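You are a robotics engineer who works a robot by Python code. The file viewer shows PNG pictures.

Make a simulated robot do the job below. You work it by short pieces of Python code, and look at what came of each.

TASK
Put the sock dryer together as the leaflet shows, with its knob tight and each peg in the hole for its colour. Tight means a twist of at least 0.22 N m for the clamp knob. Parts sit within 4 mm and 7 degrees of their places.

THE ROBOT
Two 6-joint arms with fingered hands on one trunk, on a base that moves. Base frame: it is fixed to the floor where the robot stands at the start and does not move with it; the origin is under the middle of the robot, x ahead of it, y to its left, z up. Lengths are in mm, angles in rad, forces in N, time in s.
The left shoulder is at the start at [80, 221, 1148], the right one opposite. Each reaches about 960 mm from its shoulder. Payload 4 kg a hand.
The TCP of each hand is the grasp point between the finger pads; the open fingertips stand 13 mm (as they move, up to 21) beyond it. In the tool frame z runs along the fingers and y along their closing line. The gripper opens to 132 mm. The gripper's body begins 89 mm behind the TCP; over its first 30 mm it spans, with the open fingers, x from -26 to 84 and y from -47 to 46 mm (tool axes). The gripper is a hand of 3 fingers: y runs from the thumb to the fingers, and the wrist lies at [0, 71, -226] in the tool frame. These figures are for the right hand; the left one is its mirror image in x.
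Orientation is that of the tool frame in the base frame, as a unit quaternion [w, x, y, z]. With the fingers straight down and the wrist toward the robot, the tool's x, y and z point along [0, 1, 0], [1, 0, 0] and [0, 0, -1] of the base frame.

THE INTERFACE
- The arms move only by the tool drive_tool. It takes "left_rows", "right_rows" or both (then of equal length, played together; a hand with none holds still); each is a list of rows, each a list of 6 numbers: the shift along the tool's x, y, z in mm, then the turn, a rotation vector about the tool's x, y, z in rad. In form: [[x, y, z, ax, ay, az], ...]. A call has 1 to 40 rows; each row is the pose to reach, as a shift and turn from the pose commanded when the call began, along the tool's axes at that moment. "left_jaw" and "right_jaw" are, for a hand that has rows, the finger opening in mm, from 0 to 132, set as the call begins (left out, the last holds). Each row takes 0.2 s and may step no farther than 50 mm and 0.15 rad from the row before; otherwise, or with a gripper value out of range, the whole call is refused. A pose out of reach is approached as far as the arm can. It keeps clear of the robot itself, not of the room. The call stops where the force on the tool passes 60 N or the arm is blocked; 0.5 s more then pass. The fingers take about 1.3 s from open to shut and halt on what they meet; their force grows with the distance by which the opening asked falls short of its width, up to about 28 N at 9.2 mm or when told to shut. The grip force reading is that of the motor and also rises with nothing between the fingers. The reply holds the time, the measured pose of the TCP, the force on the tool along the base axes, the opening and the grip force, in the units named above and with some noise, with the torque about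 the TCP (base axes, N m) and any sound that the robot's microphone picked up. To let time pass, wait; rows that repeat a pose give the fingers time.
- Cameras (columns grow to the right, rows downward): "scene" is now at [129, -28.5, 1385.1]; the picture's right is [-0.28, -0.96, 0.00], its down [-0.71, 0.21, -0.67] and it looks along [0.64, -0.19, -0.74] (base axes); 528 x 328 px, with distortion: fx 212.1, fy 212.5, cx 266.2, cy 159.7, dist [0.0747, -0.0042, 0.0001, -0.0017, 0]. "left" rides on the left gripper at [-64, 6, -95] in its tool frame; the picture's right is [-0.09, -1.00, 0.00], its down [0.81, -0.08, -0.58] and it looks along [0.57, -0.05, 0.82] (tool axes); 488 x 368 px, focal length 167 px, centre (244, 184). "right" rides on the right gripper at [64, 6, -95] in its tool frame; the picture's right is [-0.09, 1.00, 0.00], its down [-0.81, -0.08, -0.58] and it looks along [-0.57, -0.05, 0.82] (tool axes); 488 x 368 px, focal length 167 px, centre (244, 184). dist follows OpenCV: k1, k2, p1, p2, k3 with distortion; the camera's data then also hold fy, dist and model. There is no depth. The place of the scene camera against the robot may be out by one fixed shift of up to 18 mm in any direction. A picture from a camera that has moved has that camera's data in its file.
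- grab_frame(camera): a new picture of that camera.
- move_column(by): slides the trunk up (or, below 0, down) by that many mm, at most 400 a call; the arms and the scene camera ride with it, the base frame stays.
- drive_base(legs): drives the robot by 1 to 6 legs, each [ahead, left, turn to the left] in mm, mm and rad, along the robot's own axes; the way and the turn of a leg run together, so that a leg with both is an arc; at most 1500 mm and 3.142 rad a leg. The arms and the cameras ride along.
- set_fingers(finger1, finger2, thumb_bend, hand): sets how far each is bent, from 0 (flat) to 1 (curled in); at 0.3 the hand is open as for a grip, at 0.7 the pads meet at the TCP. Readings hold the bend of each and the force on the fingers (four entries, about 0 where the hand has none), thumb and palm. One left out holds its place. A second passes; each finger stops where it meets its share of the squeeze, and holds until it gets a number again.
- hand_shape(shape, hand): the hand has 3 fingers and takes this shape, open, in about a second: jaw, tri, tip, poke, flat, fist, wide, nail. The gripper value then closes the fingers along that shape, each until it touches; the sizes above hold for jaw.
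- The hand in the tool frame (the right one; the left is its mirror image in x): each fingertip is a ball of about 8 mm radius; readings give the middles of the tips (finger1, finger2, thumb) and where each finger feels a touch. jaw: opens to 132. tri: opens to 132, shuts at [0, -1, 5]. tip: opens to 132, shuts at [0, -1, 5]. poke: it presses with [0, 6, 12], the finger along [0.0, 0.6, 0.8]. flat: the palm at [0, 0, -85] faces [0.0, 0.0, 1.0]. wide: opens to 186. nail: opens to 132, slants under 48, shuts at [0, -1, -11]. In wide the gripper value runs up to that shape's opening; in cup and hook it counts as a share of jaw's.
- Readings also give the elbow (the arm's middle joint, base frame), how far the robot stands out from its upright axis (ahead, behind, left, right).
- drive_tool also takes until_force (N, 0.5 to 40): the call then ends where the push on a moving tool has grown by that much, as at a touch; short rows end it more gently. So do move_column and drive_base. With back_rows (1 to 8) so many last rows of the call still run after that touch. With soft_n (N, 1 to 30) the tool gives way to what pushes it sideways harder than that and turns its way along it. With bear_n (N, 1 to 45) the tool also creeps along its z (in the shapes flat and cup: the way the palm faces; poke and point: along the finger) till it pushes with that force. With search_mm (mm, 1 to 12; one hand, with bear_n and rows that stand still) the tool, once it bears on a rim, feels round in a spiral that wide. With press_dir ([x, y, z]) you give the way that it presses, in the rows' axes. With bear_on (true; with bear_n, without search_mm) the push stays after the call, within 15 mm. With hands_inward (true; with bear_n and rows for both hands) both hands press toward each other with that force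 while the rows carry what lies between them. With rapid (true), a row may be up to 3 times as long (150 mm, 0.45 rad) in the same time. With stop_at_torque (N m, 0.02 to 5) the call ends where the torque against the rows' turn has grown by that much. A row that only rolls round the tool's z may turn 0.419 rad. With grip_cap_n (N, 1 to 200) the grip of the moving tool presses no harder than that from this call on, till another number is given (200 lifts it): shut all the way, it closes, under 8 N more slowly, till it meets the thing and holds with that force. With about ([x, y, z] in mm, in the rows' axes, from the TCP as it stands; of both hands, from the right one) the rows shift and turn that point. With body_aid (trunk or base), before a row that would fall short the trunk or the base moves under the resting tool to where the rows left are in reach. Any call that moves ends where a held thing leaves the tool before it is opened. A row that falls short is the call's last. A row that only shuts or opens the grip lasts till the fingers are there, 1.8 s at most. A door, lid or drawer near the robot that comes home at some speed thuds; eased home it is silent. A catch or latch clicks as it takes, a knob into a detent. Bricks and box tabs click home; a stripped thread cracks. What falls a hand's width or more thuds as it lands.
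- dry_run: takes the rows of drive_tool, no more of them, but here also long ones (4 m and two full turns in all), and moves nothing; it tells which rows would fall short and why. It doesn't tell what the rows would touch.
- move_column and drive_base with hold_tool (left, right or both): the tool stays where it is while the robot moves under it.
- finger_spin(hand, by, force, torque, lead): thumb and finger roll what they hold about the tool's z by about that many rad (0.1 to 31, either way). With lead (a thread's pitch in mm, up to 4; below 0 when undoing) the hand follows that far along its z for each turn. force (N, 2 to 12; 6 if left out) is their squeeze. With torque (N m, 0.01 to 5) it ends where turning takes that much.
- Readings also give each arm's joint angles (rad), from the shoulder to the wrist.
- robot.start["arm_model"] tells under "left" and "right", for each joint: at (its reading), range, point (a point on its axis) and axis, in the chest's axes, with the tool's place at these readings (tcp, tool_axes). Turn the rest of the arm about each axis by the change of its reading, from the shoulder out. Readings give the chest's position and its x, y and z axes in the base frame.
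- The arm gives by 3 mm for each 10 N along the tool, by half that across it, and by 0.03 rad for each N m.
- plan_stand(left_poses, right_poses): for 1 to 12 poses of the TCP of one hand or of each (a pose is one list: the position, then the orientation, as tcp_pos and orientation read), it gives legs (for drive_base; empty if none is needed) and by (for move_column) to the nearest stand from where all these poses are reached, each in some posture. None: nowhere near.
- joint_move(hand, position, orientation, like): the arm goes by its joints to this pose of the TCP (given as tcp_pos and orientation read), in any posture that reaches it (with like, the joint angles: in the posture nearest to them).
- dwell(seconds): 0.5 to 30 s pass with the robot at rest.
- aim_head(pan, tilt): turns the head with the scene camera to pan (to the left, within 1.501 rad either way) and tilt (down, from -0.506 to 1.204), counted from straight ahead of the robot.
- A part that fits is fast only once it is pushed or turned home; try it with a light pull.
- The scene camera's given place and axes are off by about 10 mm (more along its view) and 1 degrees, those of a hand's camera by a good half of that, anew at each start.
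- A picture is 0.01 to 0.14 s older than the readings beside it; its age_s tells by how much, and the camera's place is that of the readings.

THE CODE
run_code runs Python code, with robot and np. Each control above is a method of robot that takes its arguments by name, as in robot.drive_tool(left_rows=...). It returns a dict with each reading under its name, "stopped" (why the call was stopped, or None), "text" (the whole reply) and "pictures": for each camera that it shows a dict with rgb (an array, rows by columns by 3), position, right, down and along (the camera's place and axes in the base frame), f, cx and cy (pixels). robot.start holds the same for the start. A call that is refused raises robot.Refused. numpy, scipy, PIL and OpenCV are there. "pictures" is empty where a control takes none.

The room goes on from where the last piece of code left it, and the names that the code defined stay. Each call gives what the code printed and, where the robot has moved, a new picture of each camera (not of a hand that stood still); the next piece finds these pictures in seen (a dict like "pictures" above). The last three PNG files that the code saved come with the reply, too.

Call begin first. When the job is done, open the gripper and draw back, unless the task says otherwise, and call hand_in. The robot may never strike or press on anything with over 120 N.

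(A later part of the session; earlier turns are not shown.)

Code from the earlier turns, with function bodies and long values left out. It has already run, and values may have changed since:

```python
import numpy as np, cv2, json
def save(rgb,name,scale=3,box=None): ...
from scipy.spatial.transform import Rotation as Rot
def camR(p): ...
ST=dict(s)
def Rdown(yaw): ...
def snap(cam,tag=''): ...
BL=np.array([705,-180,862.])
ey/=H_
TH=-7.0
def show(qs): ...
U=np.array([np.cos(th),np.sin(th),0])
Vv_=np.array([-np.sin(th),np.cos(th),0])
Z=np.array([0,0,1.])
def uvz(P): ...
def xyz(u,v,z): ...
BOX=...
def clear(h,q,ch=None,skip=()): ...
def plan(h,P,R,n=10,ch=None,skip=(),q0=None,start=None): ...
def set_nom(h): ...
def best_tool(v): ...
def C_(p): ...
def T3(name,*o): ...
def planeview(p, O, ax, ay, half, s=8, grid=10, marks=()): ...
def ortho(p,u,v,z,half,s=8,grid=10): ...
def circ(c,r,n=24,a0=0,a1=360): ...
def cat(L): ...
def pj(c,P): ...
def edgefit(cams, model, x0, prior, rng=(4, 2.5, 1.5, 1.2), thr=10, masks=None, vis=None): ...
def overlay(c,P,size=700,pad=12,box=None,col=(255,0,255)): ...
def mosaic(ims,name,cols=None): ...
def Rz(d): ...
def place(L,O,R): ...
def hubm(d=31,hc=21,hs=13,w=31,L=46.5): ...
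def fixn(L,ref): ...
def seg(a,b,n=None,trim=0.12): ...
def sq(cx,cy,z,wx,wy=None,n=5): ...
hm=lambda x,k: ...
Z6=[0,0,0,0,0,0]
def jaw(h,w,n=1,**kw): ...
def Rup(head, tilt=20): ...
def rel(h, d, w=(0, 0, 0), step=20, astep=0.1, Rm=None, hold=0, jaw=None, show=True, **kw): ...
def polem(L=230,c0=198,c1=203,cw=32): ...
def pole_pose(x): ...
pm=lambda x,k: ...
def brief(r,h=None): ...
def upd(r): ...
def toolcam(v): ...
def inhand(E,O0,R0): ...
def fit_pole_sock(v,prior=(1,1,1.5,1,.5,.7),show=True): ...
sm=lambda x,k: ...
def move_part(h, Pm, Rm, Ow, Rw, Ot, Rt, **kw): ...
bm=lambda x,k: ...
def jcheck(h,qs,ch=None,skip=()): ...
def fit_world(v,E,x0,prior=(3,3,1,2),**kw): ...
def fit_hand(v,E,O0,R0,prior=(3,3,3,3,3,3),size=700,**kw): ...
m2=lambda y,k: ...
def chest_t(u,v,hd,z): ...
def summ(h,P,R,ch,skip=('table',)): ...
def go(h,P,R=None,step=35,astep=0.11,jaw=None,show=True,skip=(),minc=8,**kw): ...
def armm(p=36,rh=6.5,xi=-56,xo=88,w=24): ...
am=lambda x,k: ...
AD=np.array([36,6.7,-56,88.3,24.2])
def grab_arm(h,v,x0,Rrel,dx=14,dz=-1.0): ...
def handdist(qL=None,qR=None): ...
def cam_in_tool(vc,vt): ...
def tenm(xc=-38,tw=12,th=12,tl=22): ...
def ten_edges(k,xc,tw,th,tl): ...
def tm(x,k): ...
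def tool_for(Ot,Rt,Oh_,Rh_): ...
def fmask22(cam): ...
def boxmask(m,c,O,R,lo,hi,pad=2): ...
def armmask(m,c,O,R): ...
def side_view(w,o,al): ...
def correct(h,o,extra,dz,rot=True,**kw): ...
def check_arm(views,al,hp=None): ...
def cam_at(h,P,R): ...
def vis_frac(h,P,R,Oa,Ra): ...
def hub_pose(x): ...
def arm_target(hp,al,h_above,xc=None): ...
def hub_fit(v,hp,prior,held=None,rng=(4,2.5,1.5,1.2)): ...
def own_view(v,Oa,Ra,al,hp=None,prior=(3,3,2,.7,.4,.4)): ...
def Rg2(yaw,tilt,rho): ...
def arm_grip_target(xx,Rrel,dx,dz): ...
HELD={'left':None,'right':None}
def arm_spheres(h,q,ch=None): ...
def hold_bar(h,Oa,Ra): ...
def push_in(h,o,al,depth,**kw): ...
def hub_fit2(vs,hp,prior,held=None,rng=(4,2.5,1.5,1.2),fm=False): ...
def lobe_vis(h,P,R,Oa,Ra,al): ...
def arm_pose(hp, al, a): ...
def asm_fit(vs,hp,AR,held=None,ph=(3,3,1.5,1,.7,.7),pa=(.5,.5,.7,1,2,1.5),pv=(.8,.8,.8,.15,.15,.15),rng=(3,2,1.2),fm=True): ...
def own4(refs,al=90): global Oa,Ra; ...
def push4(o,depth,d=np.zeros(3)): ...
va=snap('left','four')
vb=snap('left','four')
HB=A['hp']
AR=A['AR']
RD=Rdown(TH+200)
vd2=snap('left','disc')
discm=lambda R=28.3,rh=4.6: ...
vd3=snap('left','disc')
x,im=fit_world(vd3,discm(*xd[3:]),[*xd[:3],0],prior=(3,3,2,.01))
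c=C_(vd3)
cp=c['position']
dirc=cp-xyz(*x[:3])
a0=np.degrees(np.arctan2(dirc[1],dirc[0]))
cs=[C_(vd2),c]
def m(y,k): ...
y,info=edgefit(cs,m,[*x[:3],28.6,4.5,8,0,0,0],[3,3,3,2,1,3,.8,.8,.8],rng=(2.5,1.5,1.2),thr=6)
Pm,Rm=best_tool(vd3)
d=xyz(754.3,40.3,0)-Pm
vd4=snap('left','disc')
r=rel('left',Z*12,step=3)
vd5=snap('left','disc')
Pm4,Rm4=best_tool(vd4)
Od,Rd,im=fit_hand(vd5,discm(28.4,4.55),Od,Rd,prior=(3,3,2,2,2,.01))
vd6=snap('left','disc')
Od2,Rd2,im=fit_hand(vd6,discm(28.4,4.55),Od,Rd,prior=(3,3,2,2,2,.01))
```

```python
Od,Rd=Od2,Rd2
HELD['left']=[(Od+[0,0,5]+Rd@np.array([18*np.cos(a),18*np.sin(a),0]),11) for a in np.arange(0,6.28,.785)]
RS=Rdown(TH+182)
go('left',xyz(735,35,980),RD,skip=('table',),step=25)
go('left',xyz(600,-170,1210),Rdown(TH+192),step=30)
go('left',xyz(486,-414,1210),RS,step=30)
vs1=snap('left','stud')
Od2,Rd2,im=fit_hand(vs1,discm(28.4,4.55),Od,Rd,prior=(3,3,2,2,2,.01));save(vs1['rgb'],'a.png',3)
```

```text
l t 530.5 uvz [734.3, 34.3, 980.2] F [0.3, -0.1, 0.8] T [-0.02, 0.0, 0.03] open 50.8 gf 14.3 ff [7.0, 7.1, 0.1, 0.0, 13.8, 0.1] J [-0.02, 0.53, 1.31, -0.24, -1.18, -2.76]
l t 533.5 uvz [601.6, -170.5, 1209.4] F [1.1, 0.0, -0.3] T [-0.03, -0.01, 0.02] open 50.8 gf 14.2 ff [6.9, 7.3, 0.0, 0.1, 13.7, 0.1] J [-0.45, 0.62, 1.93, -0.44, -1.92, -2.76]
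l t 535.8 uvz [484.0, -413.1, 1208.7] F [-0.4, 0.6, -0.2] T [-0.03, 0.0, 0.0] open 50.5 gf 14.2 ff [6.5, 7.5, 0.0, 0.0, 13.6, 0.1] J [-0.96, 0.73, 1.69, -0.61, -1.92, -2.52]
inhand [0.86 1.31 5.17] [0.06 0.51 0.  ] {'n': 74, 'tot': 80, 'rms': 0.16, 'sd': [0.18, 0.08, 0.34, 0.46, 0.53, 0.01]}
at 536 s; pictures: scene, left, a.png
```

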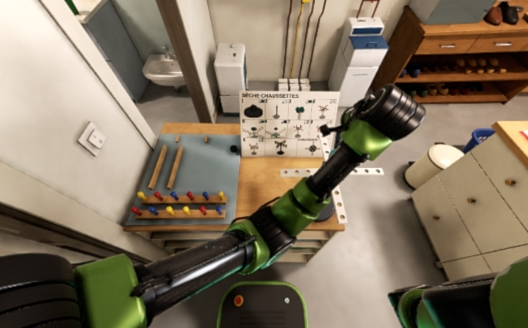

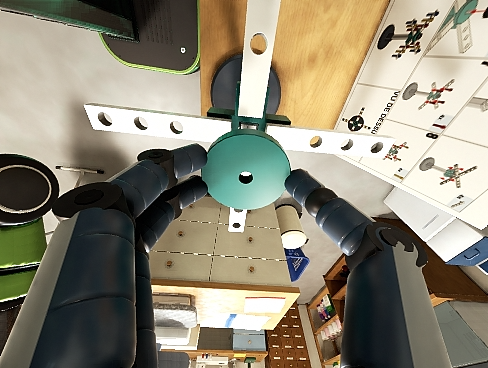

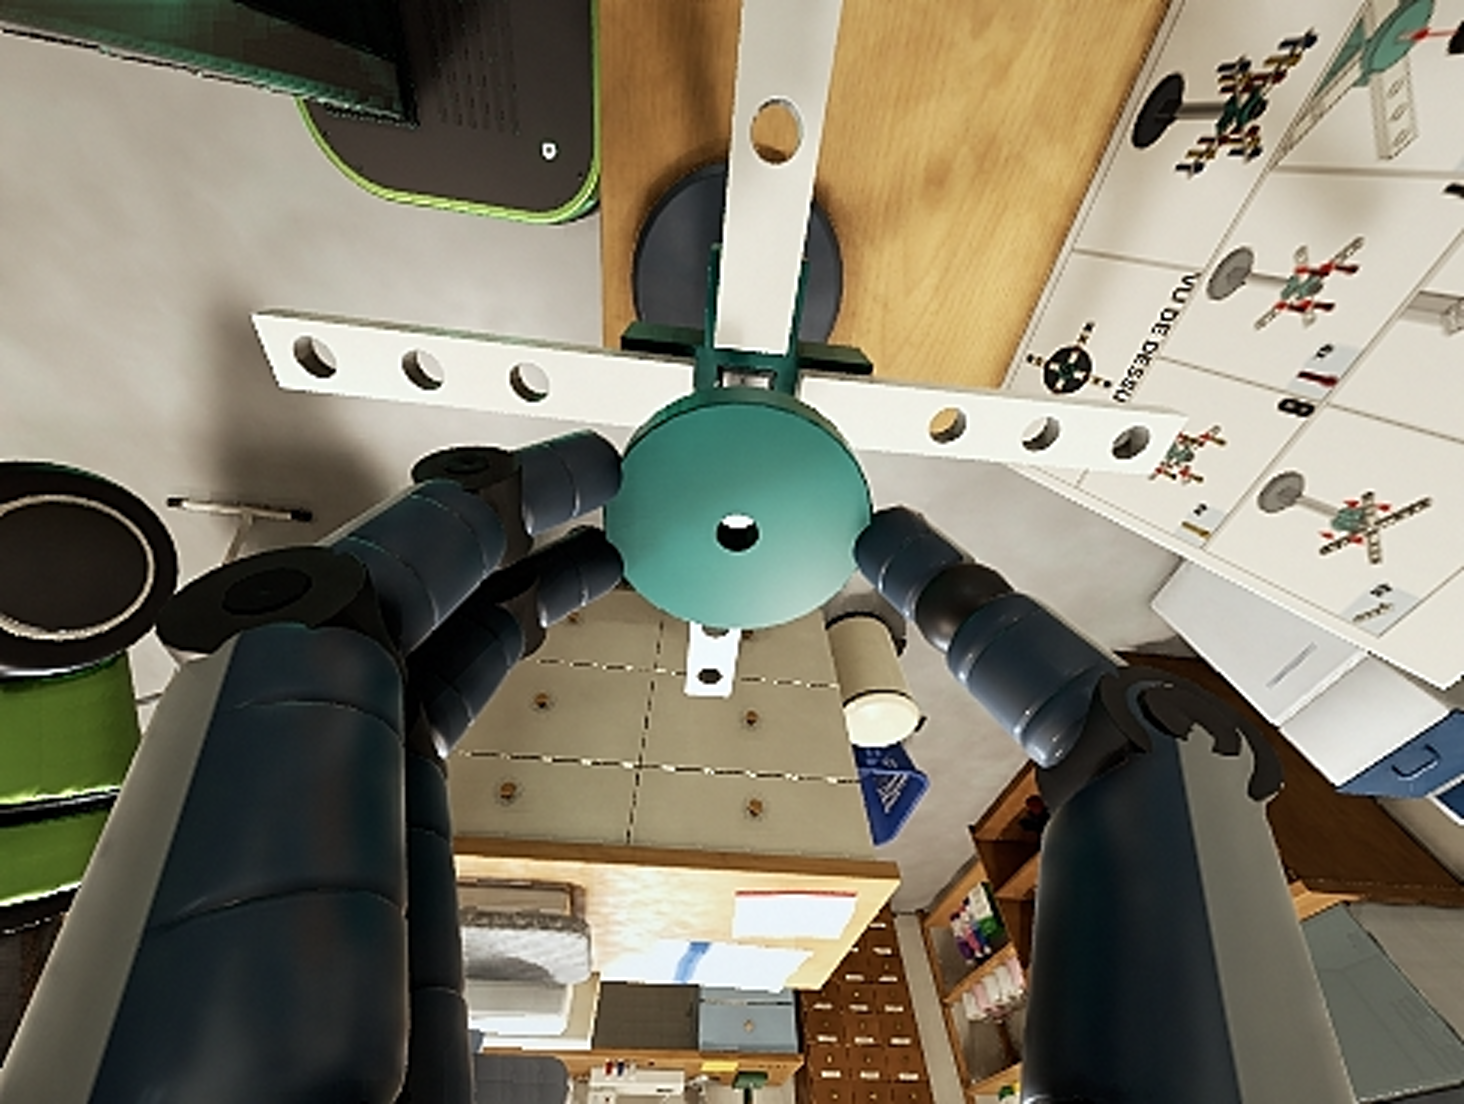

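```python
def ballmask(mk,c,P,r):
    Pc=(P-c['position'])@camR(c)
    if Pc[2]<5:return mk
    a=np.linspace(0,6.283,16,endpoint=False);d=(P-c['position']);d/=np.linalg.norm(d);e1=np.cross(d,[.3,.5,.8]);e1/=np.linalg.norm(e1);e2=np.cross(d,e1)
    Q=P+r*(np.cos(a)[:,None]*e1+np.sin(a)[:,None]*e2)
    if ((Q-c['position'])@c['along']).min()<3: return mk
    cv2.fillPoly(mk,[cv2.convexHull(pj(c,Q).clip(-3000,3000).round().astype(np.int32))],0);return mk
def fingmask(v,tips=None):
    c=toolcam(v);mk=np.full((368,488),255,np.uint8)
    for t in np.array(tips if tips is not None else v['tips']):
        s_=np.sign(t[1]) if abs(t[1])>1 else 1;k=np.array([t[0],s_*(0.62*abs(t[1])+36),-42]);b=np.array([t[0],s_*32,-90])
        for f in np.linspace(0,1,9): ballmask(mk,c,t+(k-t)*f,10.5+5*f);ballmask(mk,c,k+(b-k)*f,16)
    return mk
_snap0=snap
def snap(cam,tag=''):
    p=_snap0(cam,tag)
    if cam!='scene':p['tips']=ST[cam+'_fingertips']
    return p
vs1['tips']=ST['left_fingertips']
def cylmask(mk,c,O,R,r,z0,z1,pad=2):
    P=np.vstack([circ((0,0,z0),r,24)[0],circ((0,0,z1),r,24)[0]])@R.T+O
    t=np.zeros_like(mk);cv2.fillPoly(t,[cv2.convexHull(pj(c,P).round().astype(np.int32))],255);mk[cv2.dilate(t,np.ones((2*pad+1,)*2,np.uint8))>0]=0;return mk
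def asm_edges(hp,AR,hub=False):
    pp=[place(armm(*AD),*arm_pose(hp,a,AR[a])) for a in AR]
    return np.vstack([p for p,_ in pp]),np.vstack([t for _,t in pp])
def rig_fit(v,hp,AR,mk,prior=(3,3,2,1.5,.7,.7),rng=(4,2.5,1.5,1.2)):
    c=C_(v);m=lambda x,k: asm_edges(x,AR)
    x,info=edgefit([c],m,hp,prior,rng=rng,masks=[mk],thr=8);print('rig',x,info)
    P=m(x,0)[0];P=P[(P-c['position'])@c['along']>10];uv=pj(c,P).round().astype(int);ok=(uv[:,0]>0)&(uv[:,0]<488)&(uv[:,1]>0)&(uv[:,1]<368)
    P=P[ok&(mk[uv[:,1].clip(0,367),uv[:,0].clip(0,487)]>0)]
    return x,overlay(c,P,1000,10)
def disc_view(v=None):
    global Od,Rd
    v=v or snap('left','stud');Od,Rd,im=fit_hand(v,discm(28.4,4.55),Od,Rd,prior=(2,2,1,1,1,.01),rng=(2.5,1.5,1.2),masks=[fingmask(v)])
    Pm,Rm=best_tool(v);Ow,Rw=Pm+Rm@Od,Rm@Rd
    mk=cylmask(fingmask(v),C_(v),Ow,Rw,28.5,0,-10);x,im2=rig_fit(v,HB,AR,mk)
    O,Rh=hub_pose(x);top=O+Rh[:,2]*35;bot=Ow-Rw[:,2]*9
    e=bot-top;print('disc bottom - stud top (uvz)',uvz(e),'tilt',uvz(Rw[:,2]-Rh[:,2])*57.3)
    mosaic([im,im2],'a.png');return dict(Pm=Pm,Rm=Rm,Ow=Ow,Rw=Rw,e=e,Rh=Rh,x=x)
o=disc_view(vs1)
w=np.cross(o['Rw'][:,2],o['Rh'][:,2])*0.7
rel('left',-o['e']+Z*6,w,Rm=o['Rm'],step=6,until_force=2.5)
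o=disc_view()
```

```text
inhand [0.68 1.3  4.84] [0.07 0.09 0.  ] {'n': 62, 'tot': 80, 'rms': 0.17, 'sd': [0.24, 0.1, 0.45, 0.48, 0.58, 0.01]}
rig [ 486.4  -413.48 1111.35    1.44    0.32   -0.02] {'n': 474, 'tot': 720, 'rms': 0.16, 'sd': [0.05, 0.05, 0.1, 0.02, 0.1, 0.05]}
disc bottom - stud top (uvz) [-3.41 -0.15 48.59] tilt [-0.97  0.45 -0.01]
l t 538.6 uvz [488.3, -413.7, 1167.6] F [-0.7, 0.4, 0.3] T [0.03, 0.03, -0.04] open 50.5 gf 14.3 ff [6.6, 7.6, 0.0, 0.0, 13.6, 0.0] J [-0.95, 0.66, 1.66, -0.58, -1.84, -2.47]
inhand [0.63 1.3  4.81] [-0.01 -0.12 -0.  ] {'n': 62, 'tot': 80, 'rms': 0.18, 'sd': [0.24, 0.1, 0.44, 0.49, 0.6, 0.01]}
rig [ 486.13 -413.59 1112.1     1.48    0.26    0.  ] {'n': 479, 'tot': 720, 'rms': 0.17, 'sd': [0.04, 0.04, 0.07, 0.02, 0.07, 0.03]}
disc bottom - stud top (uvz) [ 0.43 -0.21  5.96] tilt [-0.36  0.32 -0.  ]
at 539 s; pictures: scene, left, a.png
```

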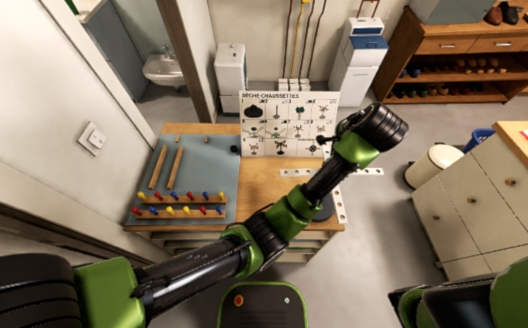

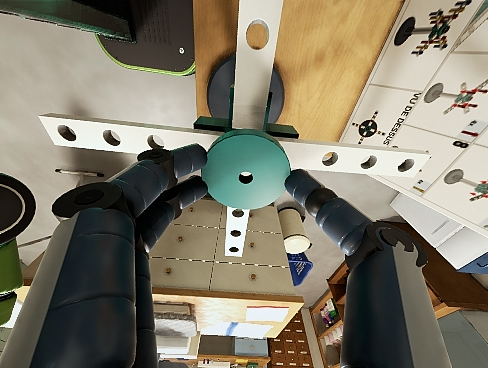

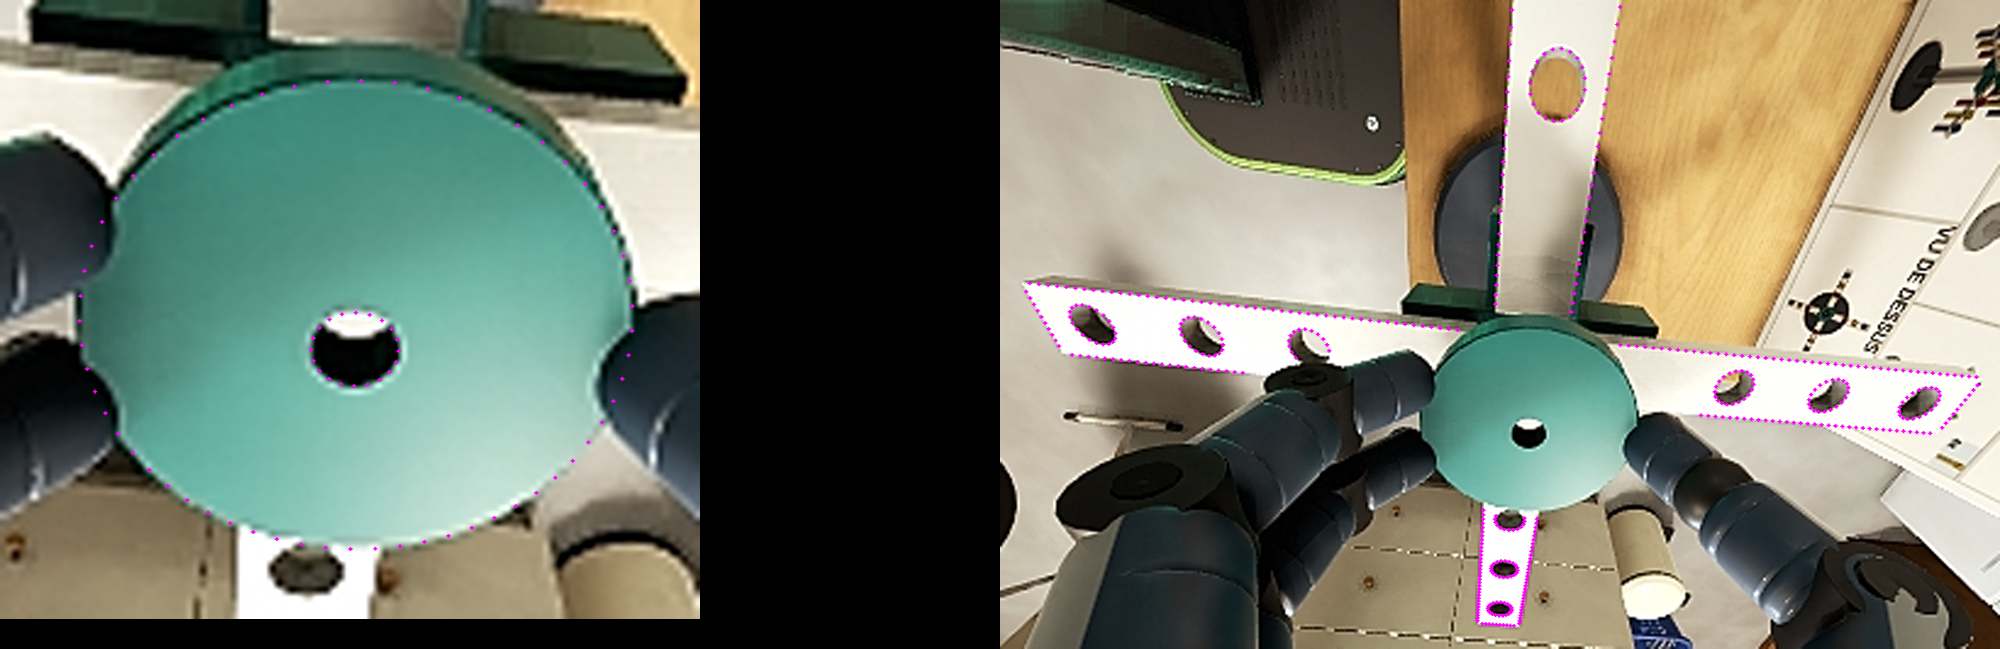

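```python
rel('left',-U*0.43-Vv_*0.5-Z*2,Rm=o['Rm'],step=2)
rel('left',-Z*11,step=1.0,until_force=2.0)
o=disc_view()
```

```text
l t 539.8 uvz [486.8, -412.5, 1164.9] F [0.0, 0.3, -1.1] T [0.02, 0.0, -0.02] open 50.5 gf 14.1 ff [6.5, 7.4, 0.1, 0.0, 13.5, 0.0] J [-0.95, 0.66, 1.66, -0.58, -1.84, -2.47]
l t 542.3 uvz [487.1, -414.8, 1153.6] F [1.1, 0.1, -0.1] T [0.0, 0.02, 0.02] open 50.5 gf 14.0 ff [6.4, 7.5, 0.1, 0.1, 13.6, 0.0] J [-0.95, 0.64, 1.66, -0.58, -1.82, -2.45]
inhand [0.59 1.3  4.73] [-0.09 -0.13 -0.  ] {'n': 62, 'tot': 80, 'rms': 0.19, 'sd': [0.25, 0.1, 0.46, 0.51, 0.61, 0.01]}
rig [ 485.87 -413.33 1111.68    1.49    0.34    0.02] {'n': 473, 'tot': 720, 'rms': 0.18, 'sd': [0.04, 0.04, 0.06, 0.02, 0.06, 0.03]}
disc bottom - stud top (uvz) [-0.33 -0.76 -7.18] tilt [-0.26  0.22  0.  ]
at 543 s; pictures: scene, left, a.png
```

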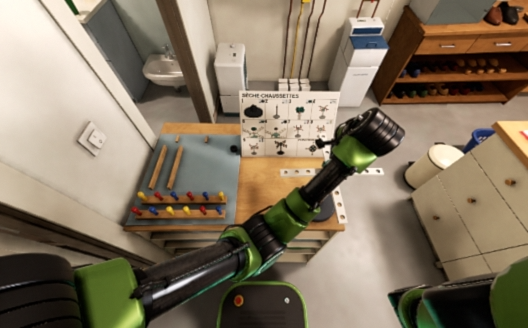

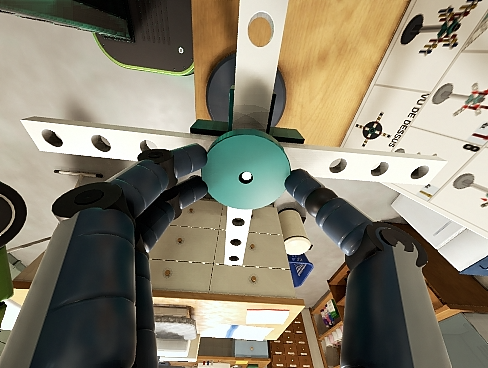

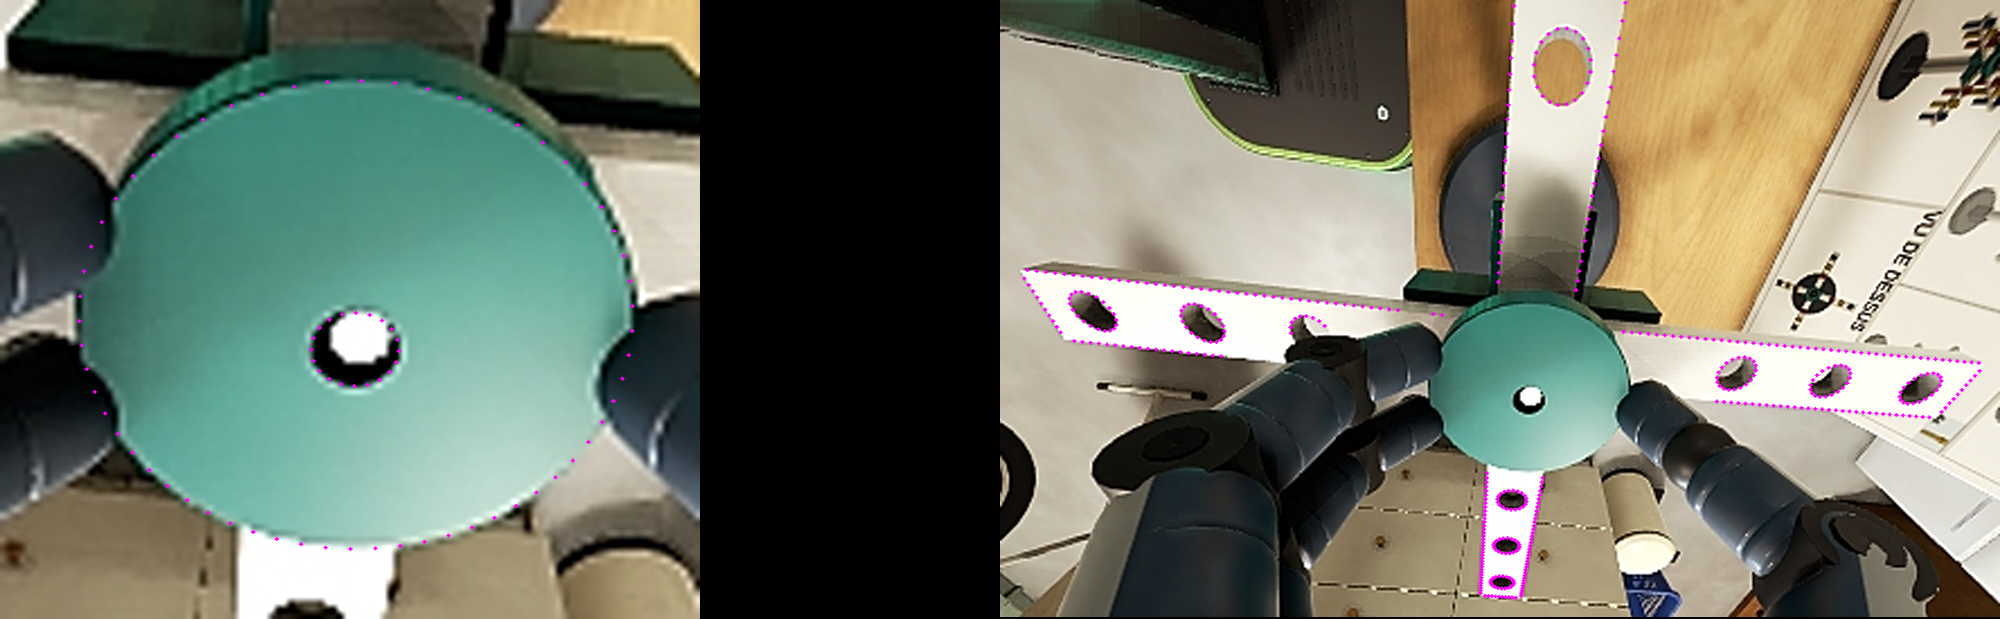

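```python
r=rel('left',-Z*16.3+U*0.2,step=1.3,until_force=1.8)
o=disc_view()
r=jaw('left',72,2);brief(r,'left')
r=rel('left',Z*55,step=10)
HELD['left']=None
vs2=snap('left','discon');save(vs2['rgb'],'b.png',6,(160,80,330,240))
```

```text
l t 545.8 uvz [486.9, -414.8, 1138.0] F [0.3, 0.2, 0.2] T [-0.02, 0.04, 0.0] open 50.5 gf 14.2 ff [6.4, 7.5, 0.0, 0.1, 13.6, 0.0] J [-0.95, 0.62, 1.64, -0.57, -1.79, -2.43]
inhand [0.54 1.24 4.69] [ 0.15 -0.1  -0.  ] {'n': 60, 'tot': 80, 'rms': 0.2, 'sd': [0.2, 0.11, 0.39, 0.51, 0.53, 0.01]}
rig [ 486.11 -414.01 1112.38    1.5     0.28   -0.  ] {'n': 454, 'tot': 720, 'rms': 0.18, 'sd': [0.04, 0.04, 0.05, 0.02, 0.06, 0.02]}
disc bottom - stud top (uvz) [ -0.25  -0.63 -23.25] tilt [-0.39  0.08 -0.  ]
l t 547.6 uvz [487.1, -414.7, 1138.2] F [0.3, 0.5, -0.3] T [-0.03, 0.0, -0.03] open 70.5 gf 0.1 ff [0.0, 0.0, 0.0, 0.0, 0.1, 0.0] J [-0.95, 0.62, 1.64, -0.57, -1.79, -2.43]
l t 549.2 uvz [487.6, -413.2, 1190.8] F [0.6, 0.4, -0.6] T [-0.01, -0.02, 0.03] open 70.6 gf 0.1 ff [0.0, 0.0, 0.0, 0.1, 0.0, 0.0] J [-0.95, 0.7, 1.67, -0.59, -1.89, -2.5]
at 550 s; pictures: scene, left, a.png, b.png
```

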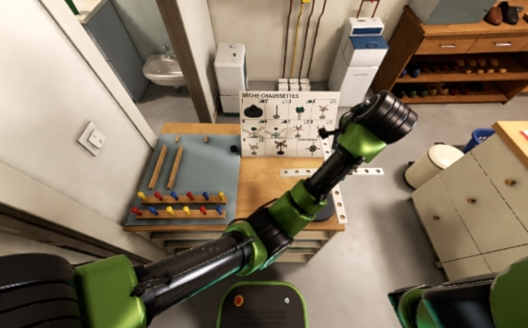

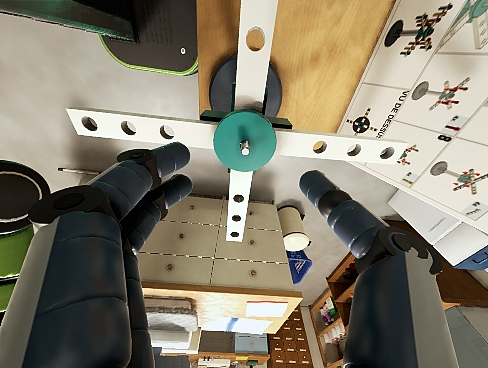

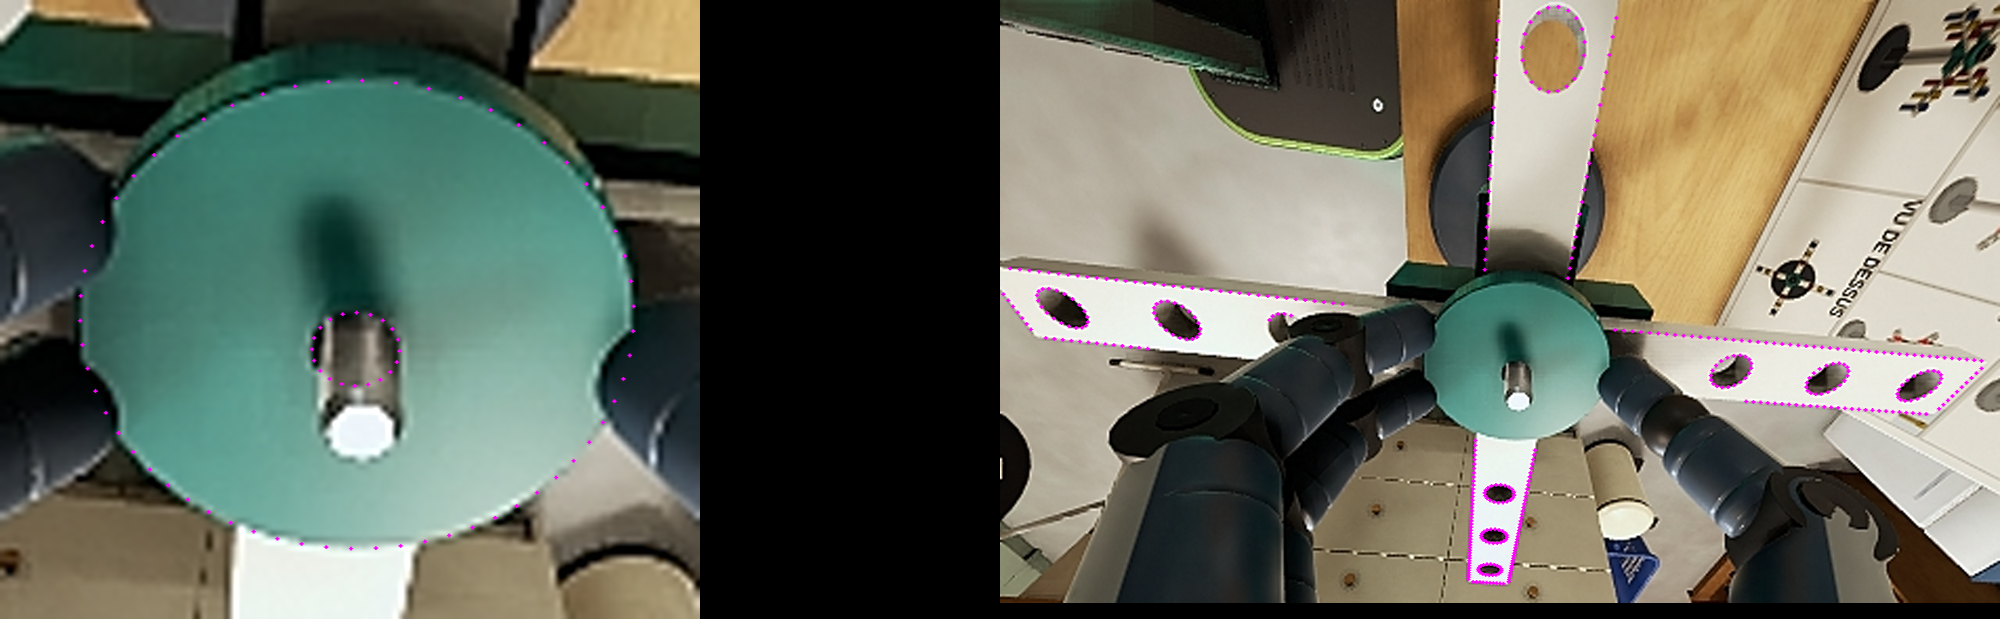

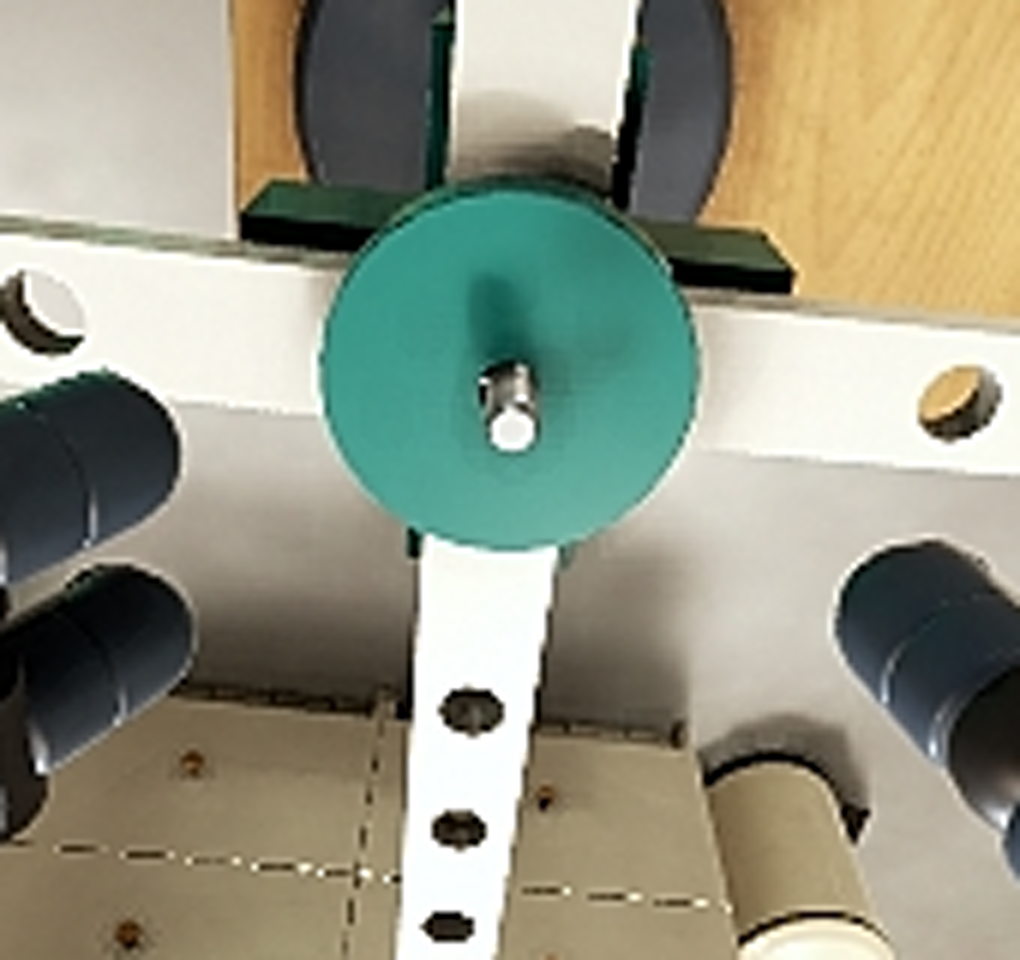

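```python
mk=cylmask(fingmask(vs2),C_(vs2),xyz(HB[0],HB[1],1133),np.eye(3),29,0,-10)
x,im=rig_fit(vs2,HB,AR,mk)
xd_,im2=fit_world(vs2,[circ((0,0,0),28.2,60)],[x[0],x[1],1132.5,0],prior=(2,2,2,.01))
HB=np.array([486,-413.8,1112,1.48,.28,0])
BOX['disc']=([457,-443,1120],[515,-385,1134])
go('left',xyz(600,-170,1215),Rdown(TH+192),jaw=52,grip_cap_n=200)
RK=Rdown(TH+187)
go('left',xyz(715,-20,1020),Rdown(TH+195))
go('left',xyz(754.5,-45,945),RK)
vk1=snap('left','knob');save(vk1['rgb'],'a.png',3)
```

```text
rig [ 485.72 -413.82 1111.69    1.48    0.27    0.07] {'n': 528, 'tot': 720, 'rms': 0.16, 'sd': [0.04, 0.05, 0.08, 0.02, 0.08, 0.04]}
[ 485.4  -414.01 1133.67    0.  ] {'n': 60, 'tot': 60, 'rms': 0.21, 'sd': [0.13, 0.19, 0.41, 0.01]}
l t 551.9 uvz [598.2, -169.6, 1216.6] F [0.2, 0.5, -0.7] T [-0.03, 0.03, 0.0] open 51.2 gf 0.1 ff [0.0, 0.1, 0.0, 0.1, 0.1, 0.0] J [-0.45, 0.62, 1.94, -0.44, -1.94, -2.77]
l t 554.1 uvz [715.9, -19.5, 1022.0] F [-0.1, 0.4, -0.3] T [-0.01, 0.0, -0.01] open 51.3 gf 0.0 ff [0.0, 0.1, 0.0, 0.0, 0.1, 0.1] J [-0.11, 0.5, 1.47, -0.24, -1.32, -2.79]
l t 555.2 uvz [753.4, -47.0, 944.0] F [-0.1, -0.2, 1.0] T [0.0, 0.02, 0.03] open 51.3 gf 0.0 ff [0.1, 0.1, 0.0, 0.1, 0.1, 0.0] J [-0.13, 0.58, 1.12, -0.19, -1.02, -2.85]
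at 556 s; pictures: scene, left, a.png
```

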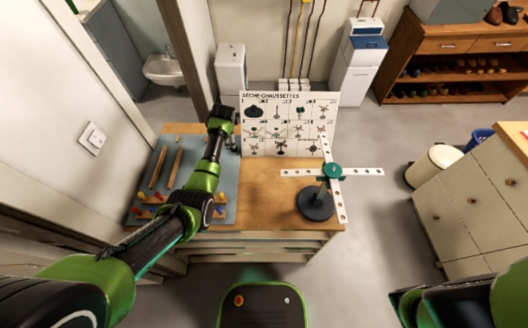

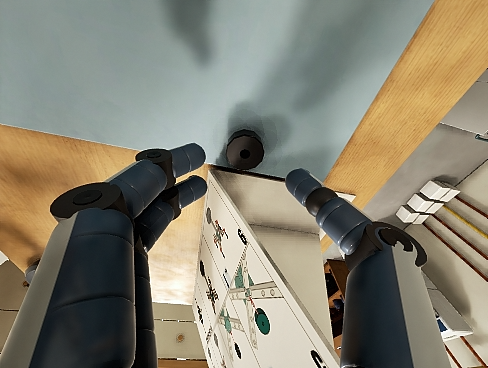

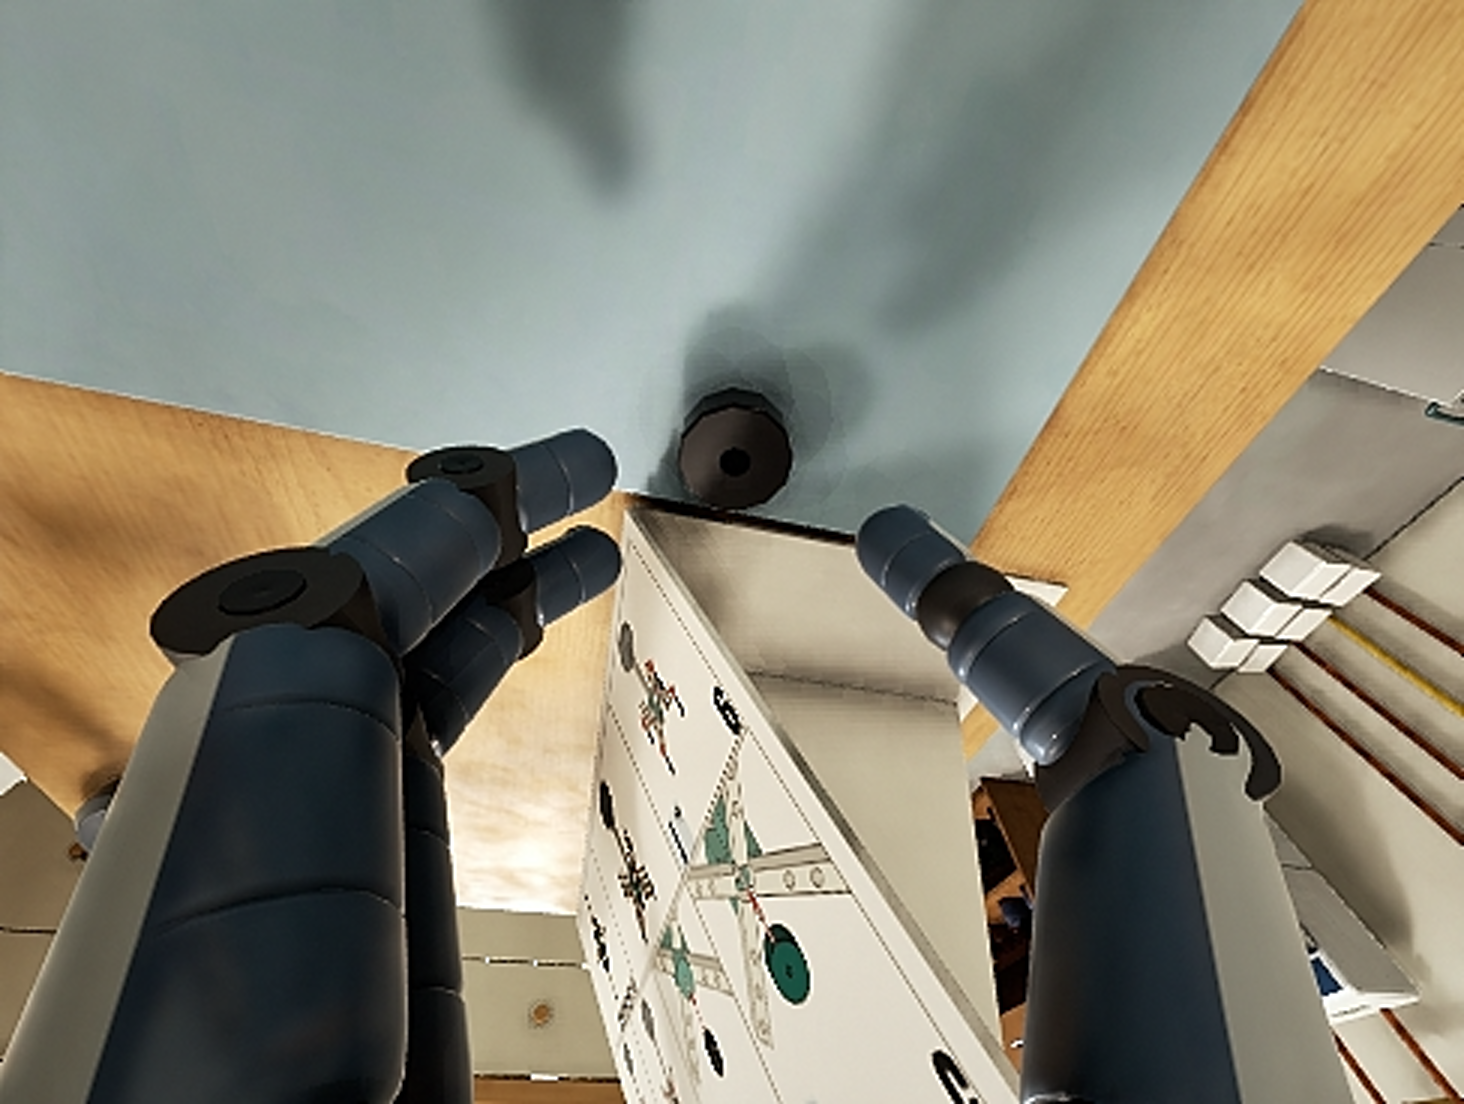

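```python
def bright(im,g=0.5): return (255*(np.array(im)/255.)**g).astype(np.uint8)
mosaic([bright(ortho(vv,754.5,-53.5,890,24,12,10)) for vv in (vd2,vd3,vk1)],'a.png')
def poly(R,n,ph,z=0,k=4):
    P=[np.array([R*np.cos(np.radians(ph+360*i/n)),R*np.sin(np.radians(ph+360*i/n)),z]) for i in range(n+1)]
    return [seg(P[i],P[i+1],k,.2) for i in range(n)]
# leaflet edge
c=C_(vk1)
Pl=np.array([BL+ey*t for t in np.linspace(0,200,20)])
mosaic([overlay(c,Pl,900,40)],'b.png')
```

```text
at 556 s; pictures: a.png, b.png
```

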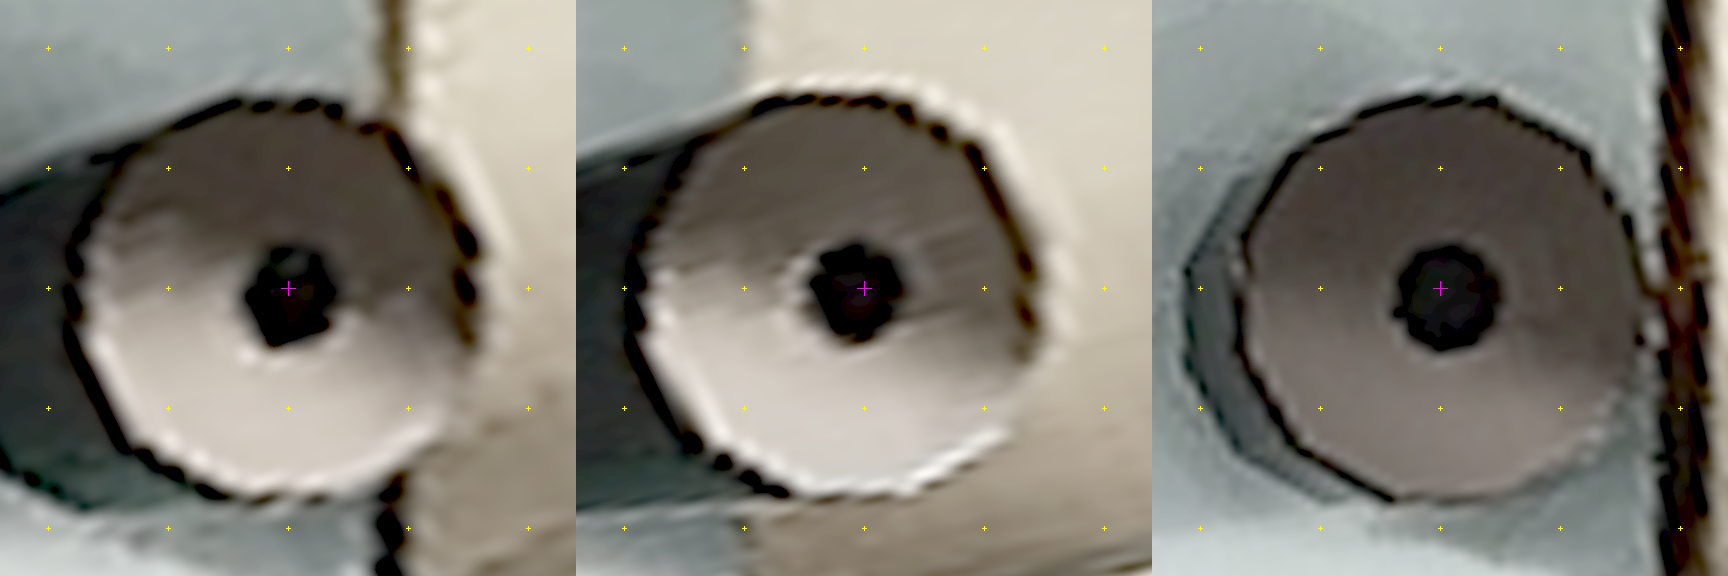

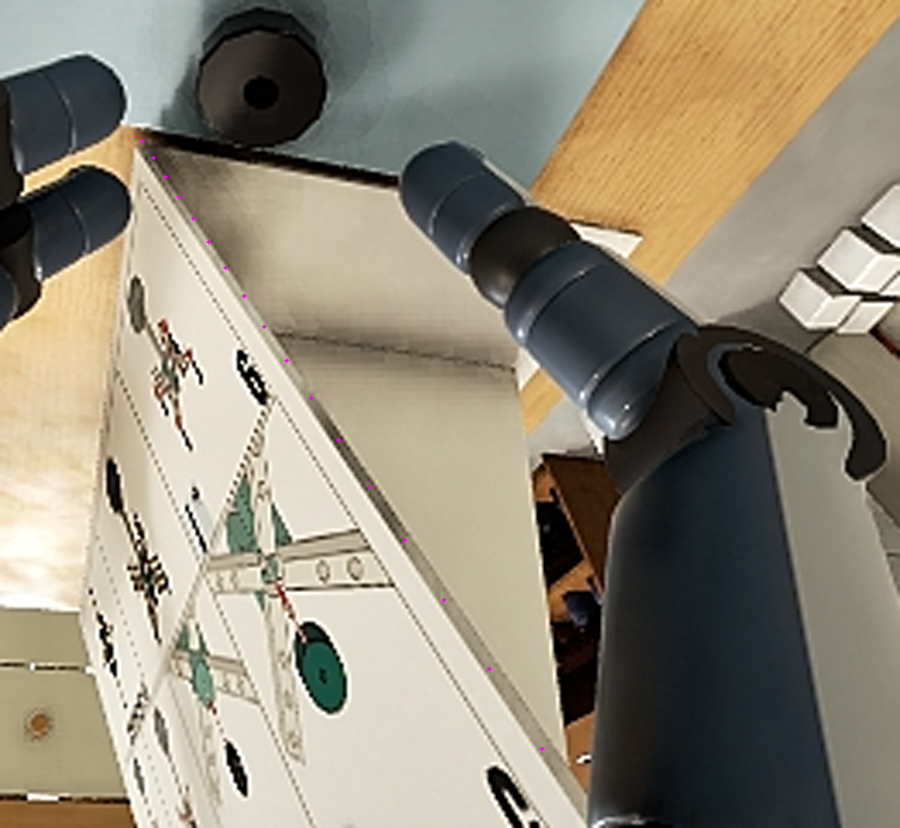

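```python
def brightv(c):
    c=dict(c);c['rgb']=bright(c['rgb'],.6);return c
cs=[brightv(C_(vv)) for vv in (vk1,vd2,vd3)]
def m(y,k): return place(poly(y[3],12,y[4])+[circ((0,0,0),y[5],16)],xyz(*y[:3])+(y[6+3*(k-1):9+3*(k-1)] if k else 0),Rz(TH))
yk,info=edgefit(cs,m,[754,-54,890,17,15,4.3,0,0,0,0,0,0],[3,3,3,2,6,1]+[.8]*6,rng=(2.,1.5,1.2),thr=5);print(yk,info)
Pm,Rm=best_tool(vk1)
RK=Rdown(TH+185)
rel('left',xyz(yk[0],yk[1],912)-Pm,Rot.from_matrix(RK@Rm.T).as_rotvec(),Rm=Rm,step=6,until_force=2.5)
vk2=snap('left','knob');Pm,Rm=best_tool(vk2)
m=lambda y,k: place(poly(yk[3],12,y[3])+[circ((0,0,0),yk[5],16)],xyz(*y[:3]),Rz(TH))
y2,info=edgefit([brightv(C_(vk2))],m,[*yk[:3],yk[4]],[3,3,1,3],rng=(2.5,1.5,1.2),thr=5);print(y2,info,uvz(Pm))
mosaic([overlay(brightv(C_(vk2)),m(y2,0)[0],700,20)],'a.png')
```

```text
[754.13 -54.43 889.14  17.33  16.83   4.41   0.06  -0.    -0.05   0.24   0.04  -0.16] {'n': 192, 'tot': 192, 'rms': 0.19, 'sd': [0.16, 0.47, 0.95, 0.12, 1.69, 0.12, 0.19, 0.6, 0.57, 0.16, 0.7, 0.62]}
l t 557.5 uvz [754.6, -54.0, 912.7] F [0.2, 0.2, -0.1] T [0.01, 0.01, -0.01] open 51.3 gf 0.1 ff [0.1, 0.0, 0.1, 0.0, 0.1, 0.1] J [-0.14, 0.59, 1.0, -0.18, -0.92, -2.86]
[753.67 -54.7  889.53  16.47] {'n': 63, 'tot': 64, 'rms': 0.22, 'sd': [0.1, 0.25, 0.45, 1.72]} [753.95 -54.37 912.79]
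at 558 s; pictures: scene, left, a.png
```

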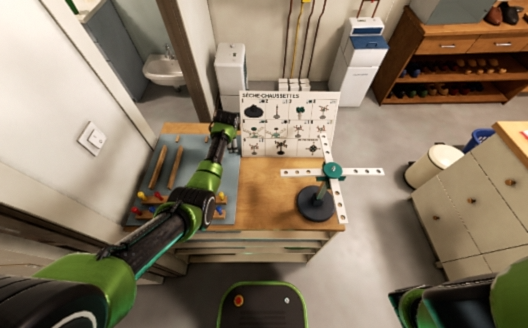

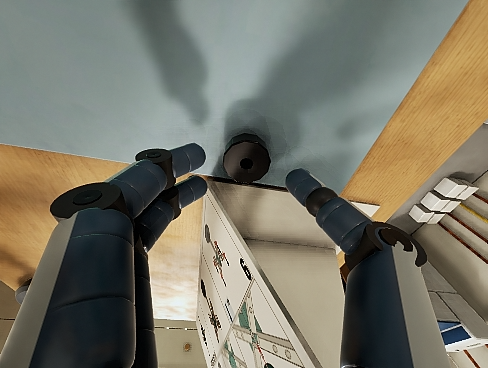

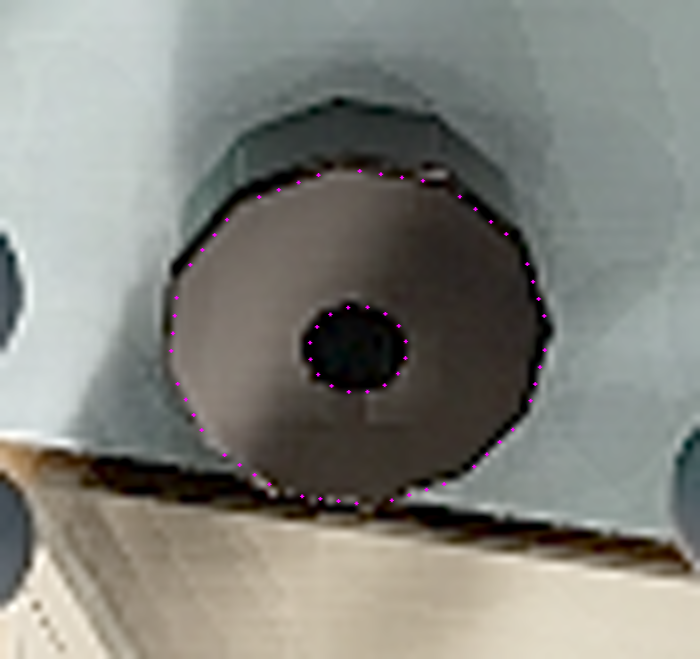

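```python
Pk=xyz(753.8,-54.6,889.3)
r=rel('left',Pk-Z*2.8-RK[:,1]*1.2-Pm,Rot.from_matrix(RK@Rm.T).as_rotvec(),Rm=Rm,step=3,until_force=2.5)
vk3=snap('left','knob');Pm,Rm=best_tool(vk3)
r=jaw('left',15,2,grip_cap_n=20);brief(r,'left');print(ST['left_fingertips'])
r=rel('left',Z*20+Vv_*4,step=4)
vk4=snap('left','knob')
def knobm(ph=0,R=17.4): return poly(R,12,ph)+[circ((0,0,0),4.45,16)]+[]
def fit_knob(v,Ok,Rk,prior=(2,2,1.5,1.5,1.5,5)):
    vv=dict(v);vv['rgb']=bright(v['rgb'],.6)
    return fit_hand(vv,knobm(),Ok,Rk,prior=prior,rng=(2.5,1.5,1.2),thr=5,masks=[fingmask(v)])
Ok,Rk=Rm.T@(Pk-Pm),Rm.T@Rz(TH+16.5)
Ok,Rk,im=fit_knob(vk4,Ok,Rk);mosaic([im],'a.png');print(Rk)
```

```text
l t 560.3 uvz [754.2, -52.9, 885.7] F [-0.3, -0.7, -0.4] T [0.02, -0.01, -0.01] open 51.3 gf 0.2 ff [0.1, 0.0, 0.1, 0.1, 0.0, 0.1] J [-0.14, 0.61, 0.89, -0.2, -0.83, -2.84]
l t 562.0 uvz [754.4, -52.9, 885.3] F [0.2, -0.7, -0.5] T [-0.02, 0.03, -0.03] open 28.6 gf 20.0 ff [10.0, 9.2, 0.1, 0.1, 18.8, 0.1] J [-0.14, 0.61, 0.89, -0.2, -0.83, -2.84]
[[-11.9, 21.8, 5.6], [12.6, 22.0, 4.5], [0.0, -21.8, 3.0]]
l t 563.6 uvz [756.0, -49.2, 906.2] F [0.1, 0.5, 0.0] T [-0.01, -0.01, -0.04] open 28.6 gf 20.0 ff [10.0, 9.2, 0.0, 0.1, 18.8, 0.1] J [-0.13, 0.6, 0.97, -0.18, -0.89, -2.86]
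inhand [ 0.36  2.29 -3.68] [-0.25  0.54  1.86] {'n': 40, 'tot': 64, 'rms': 0.23, 'sd': [0.52, 0.15, 0.78, 0.88, 1.04, 2.35]}
[[-0.17 -0.99 -0.01]
 [-0.99  0.17 -0.  ]
 [ 0.    0.01 -1.  ]]
at 564 s; pictures: scene, left, a.png
```

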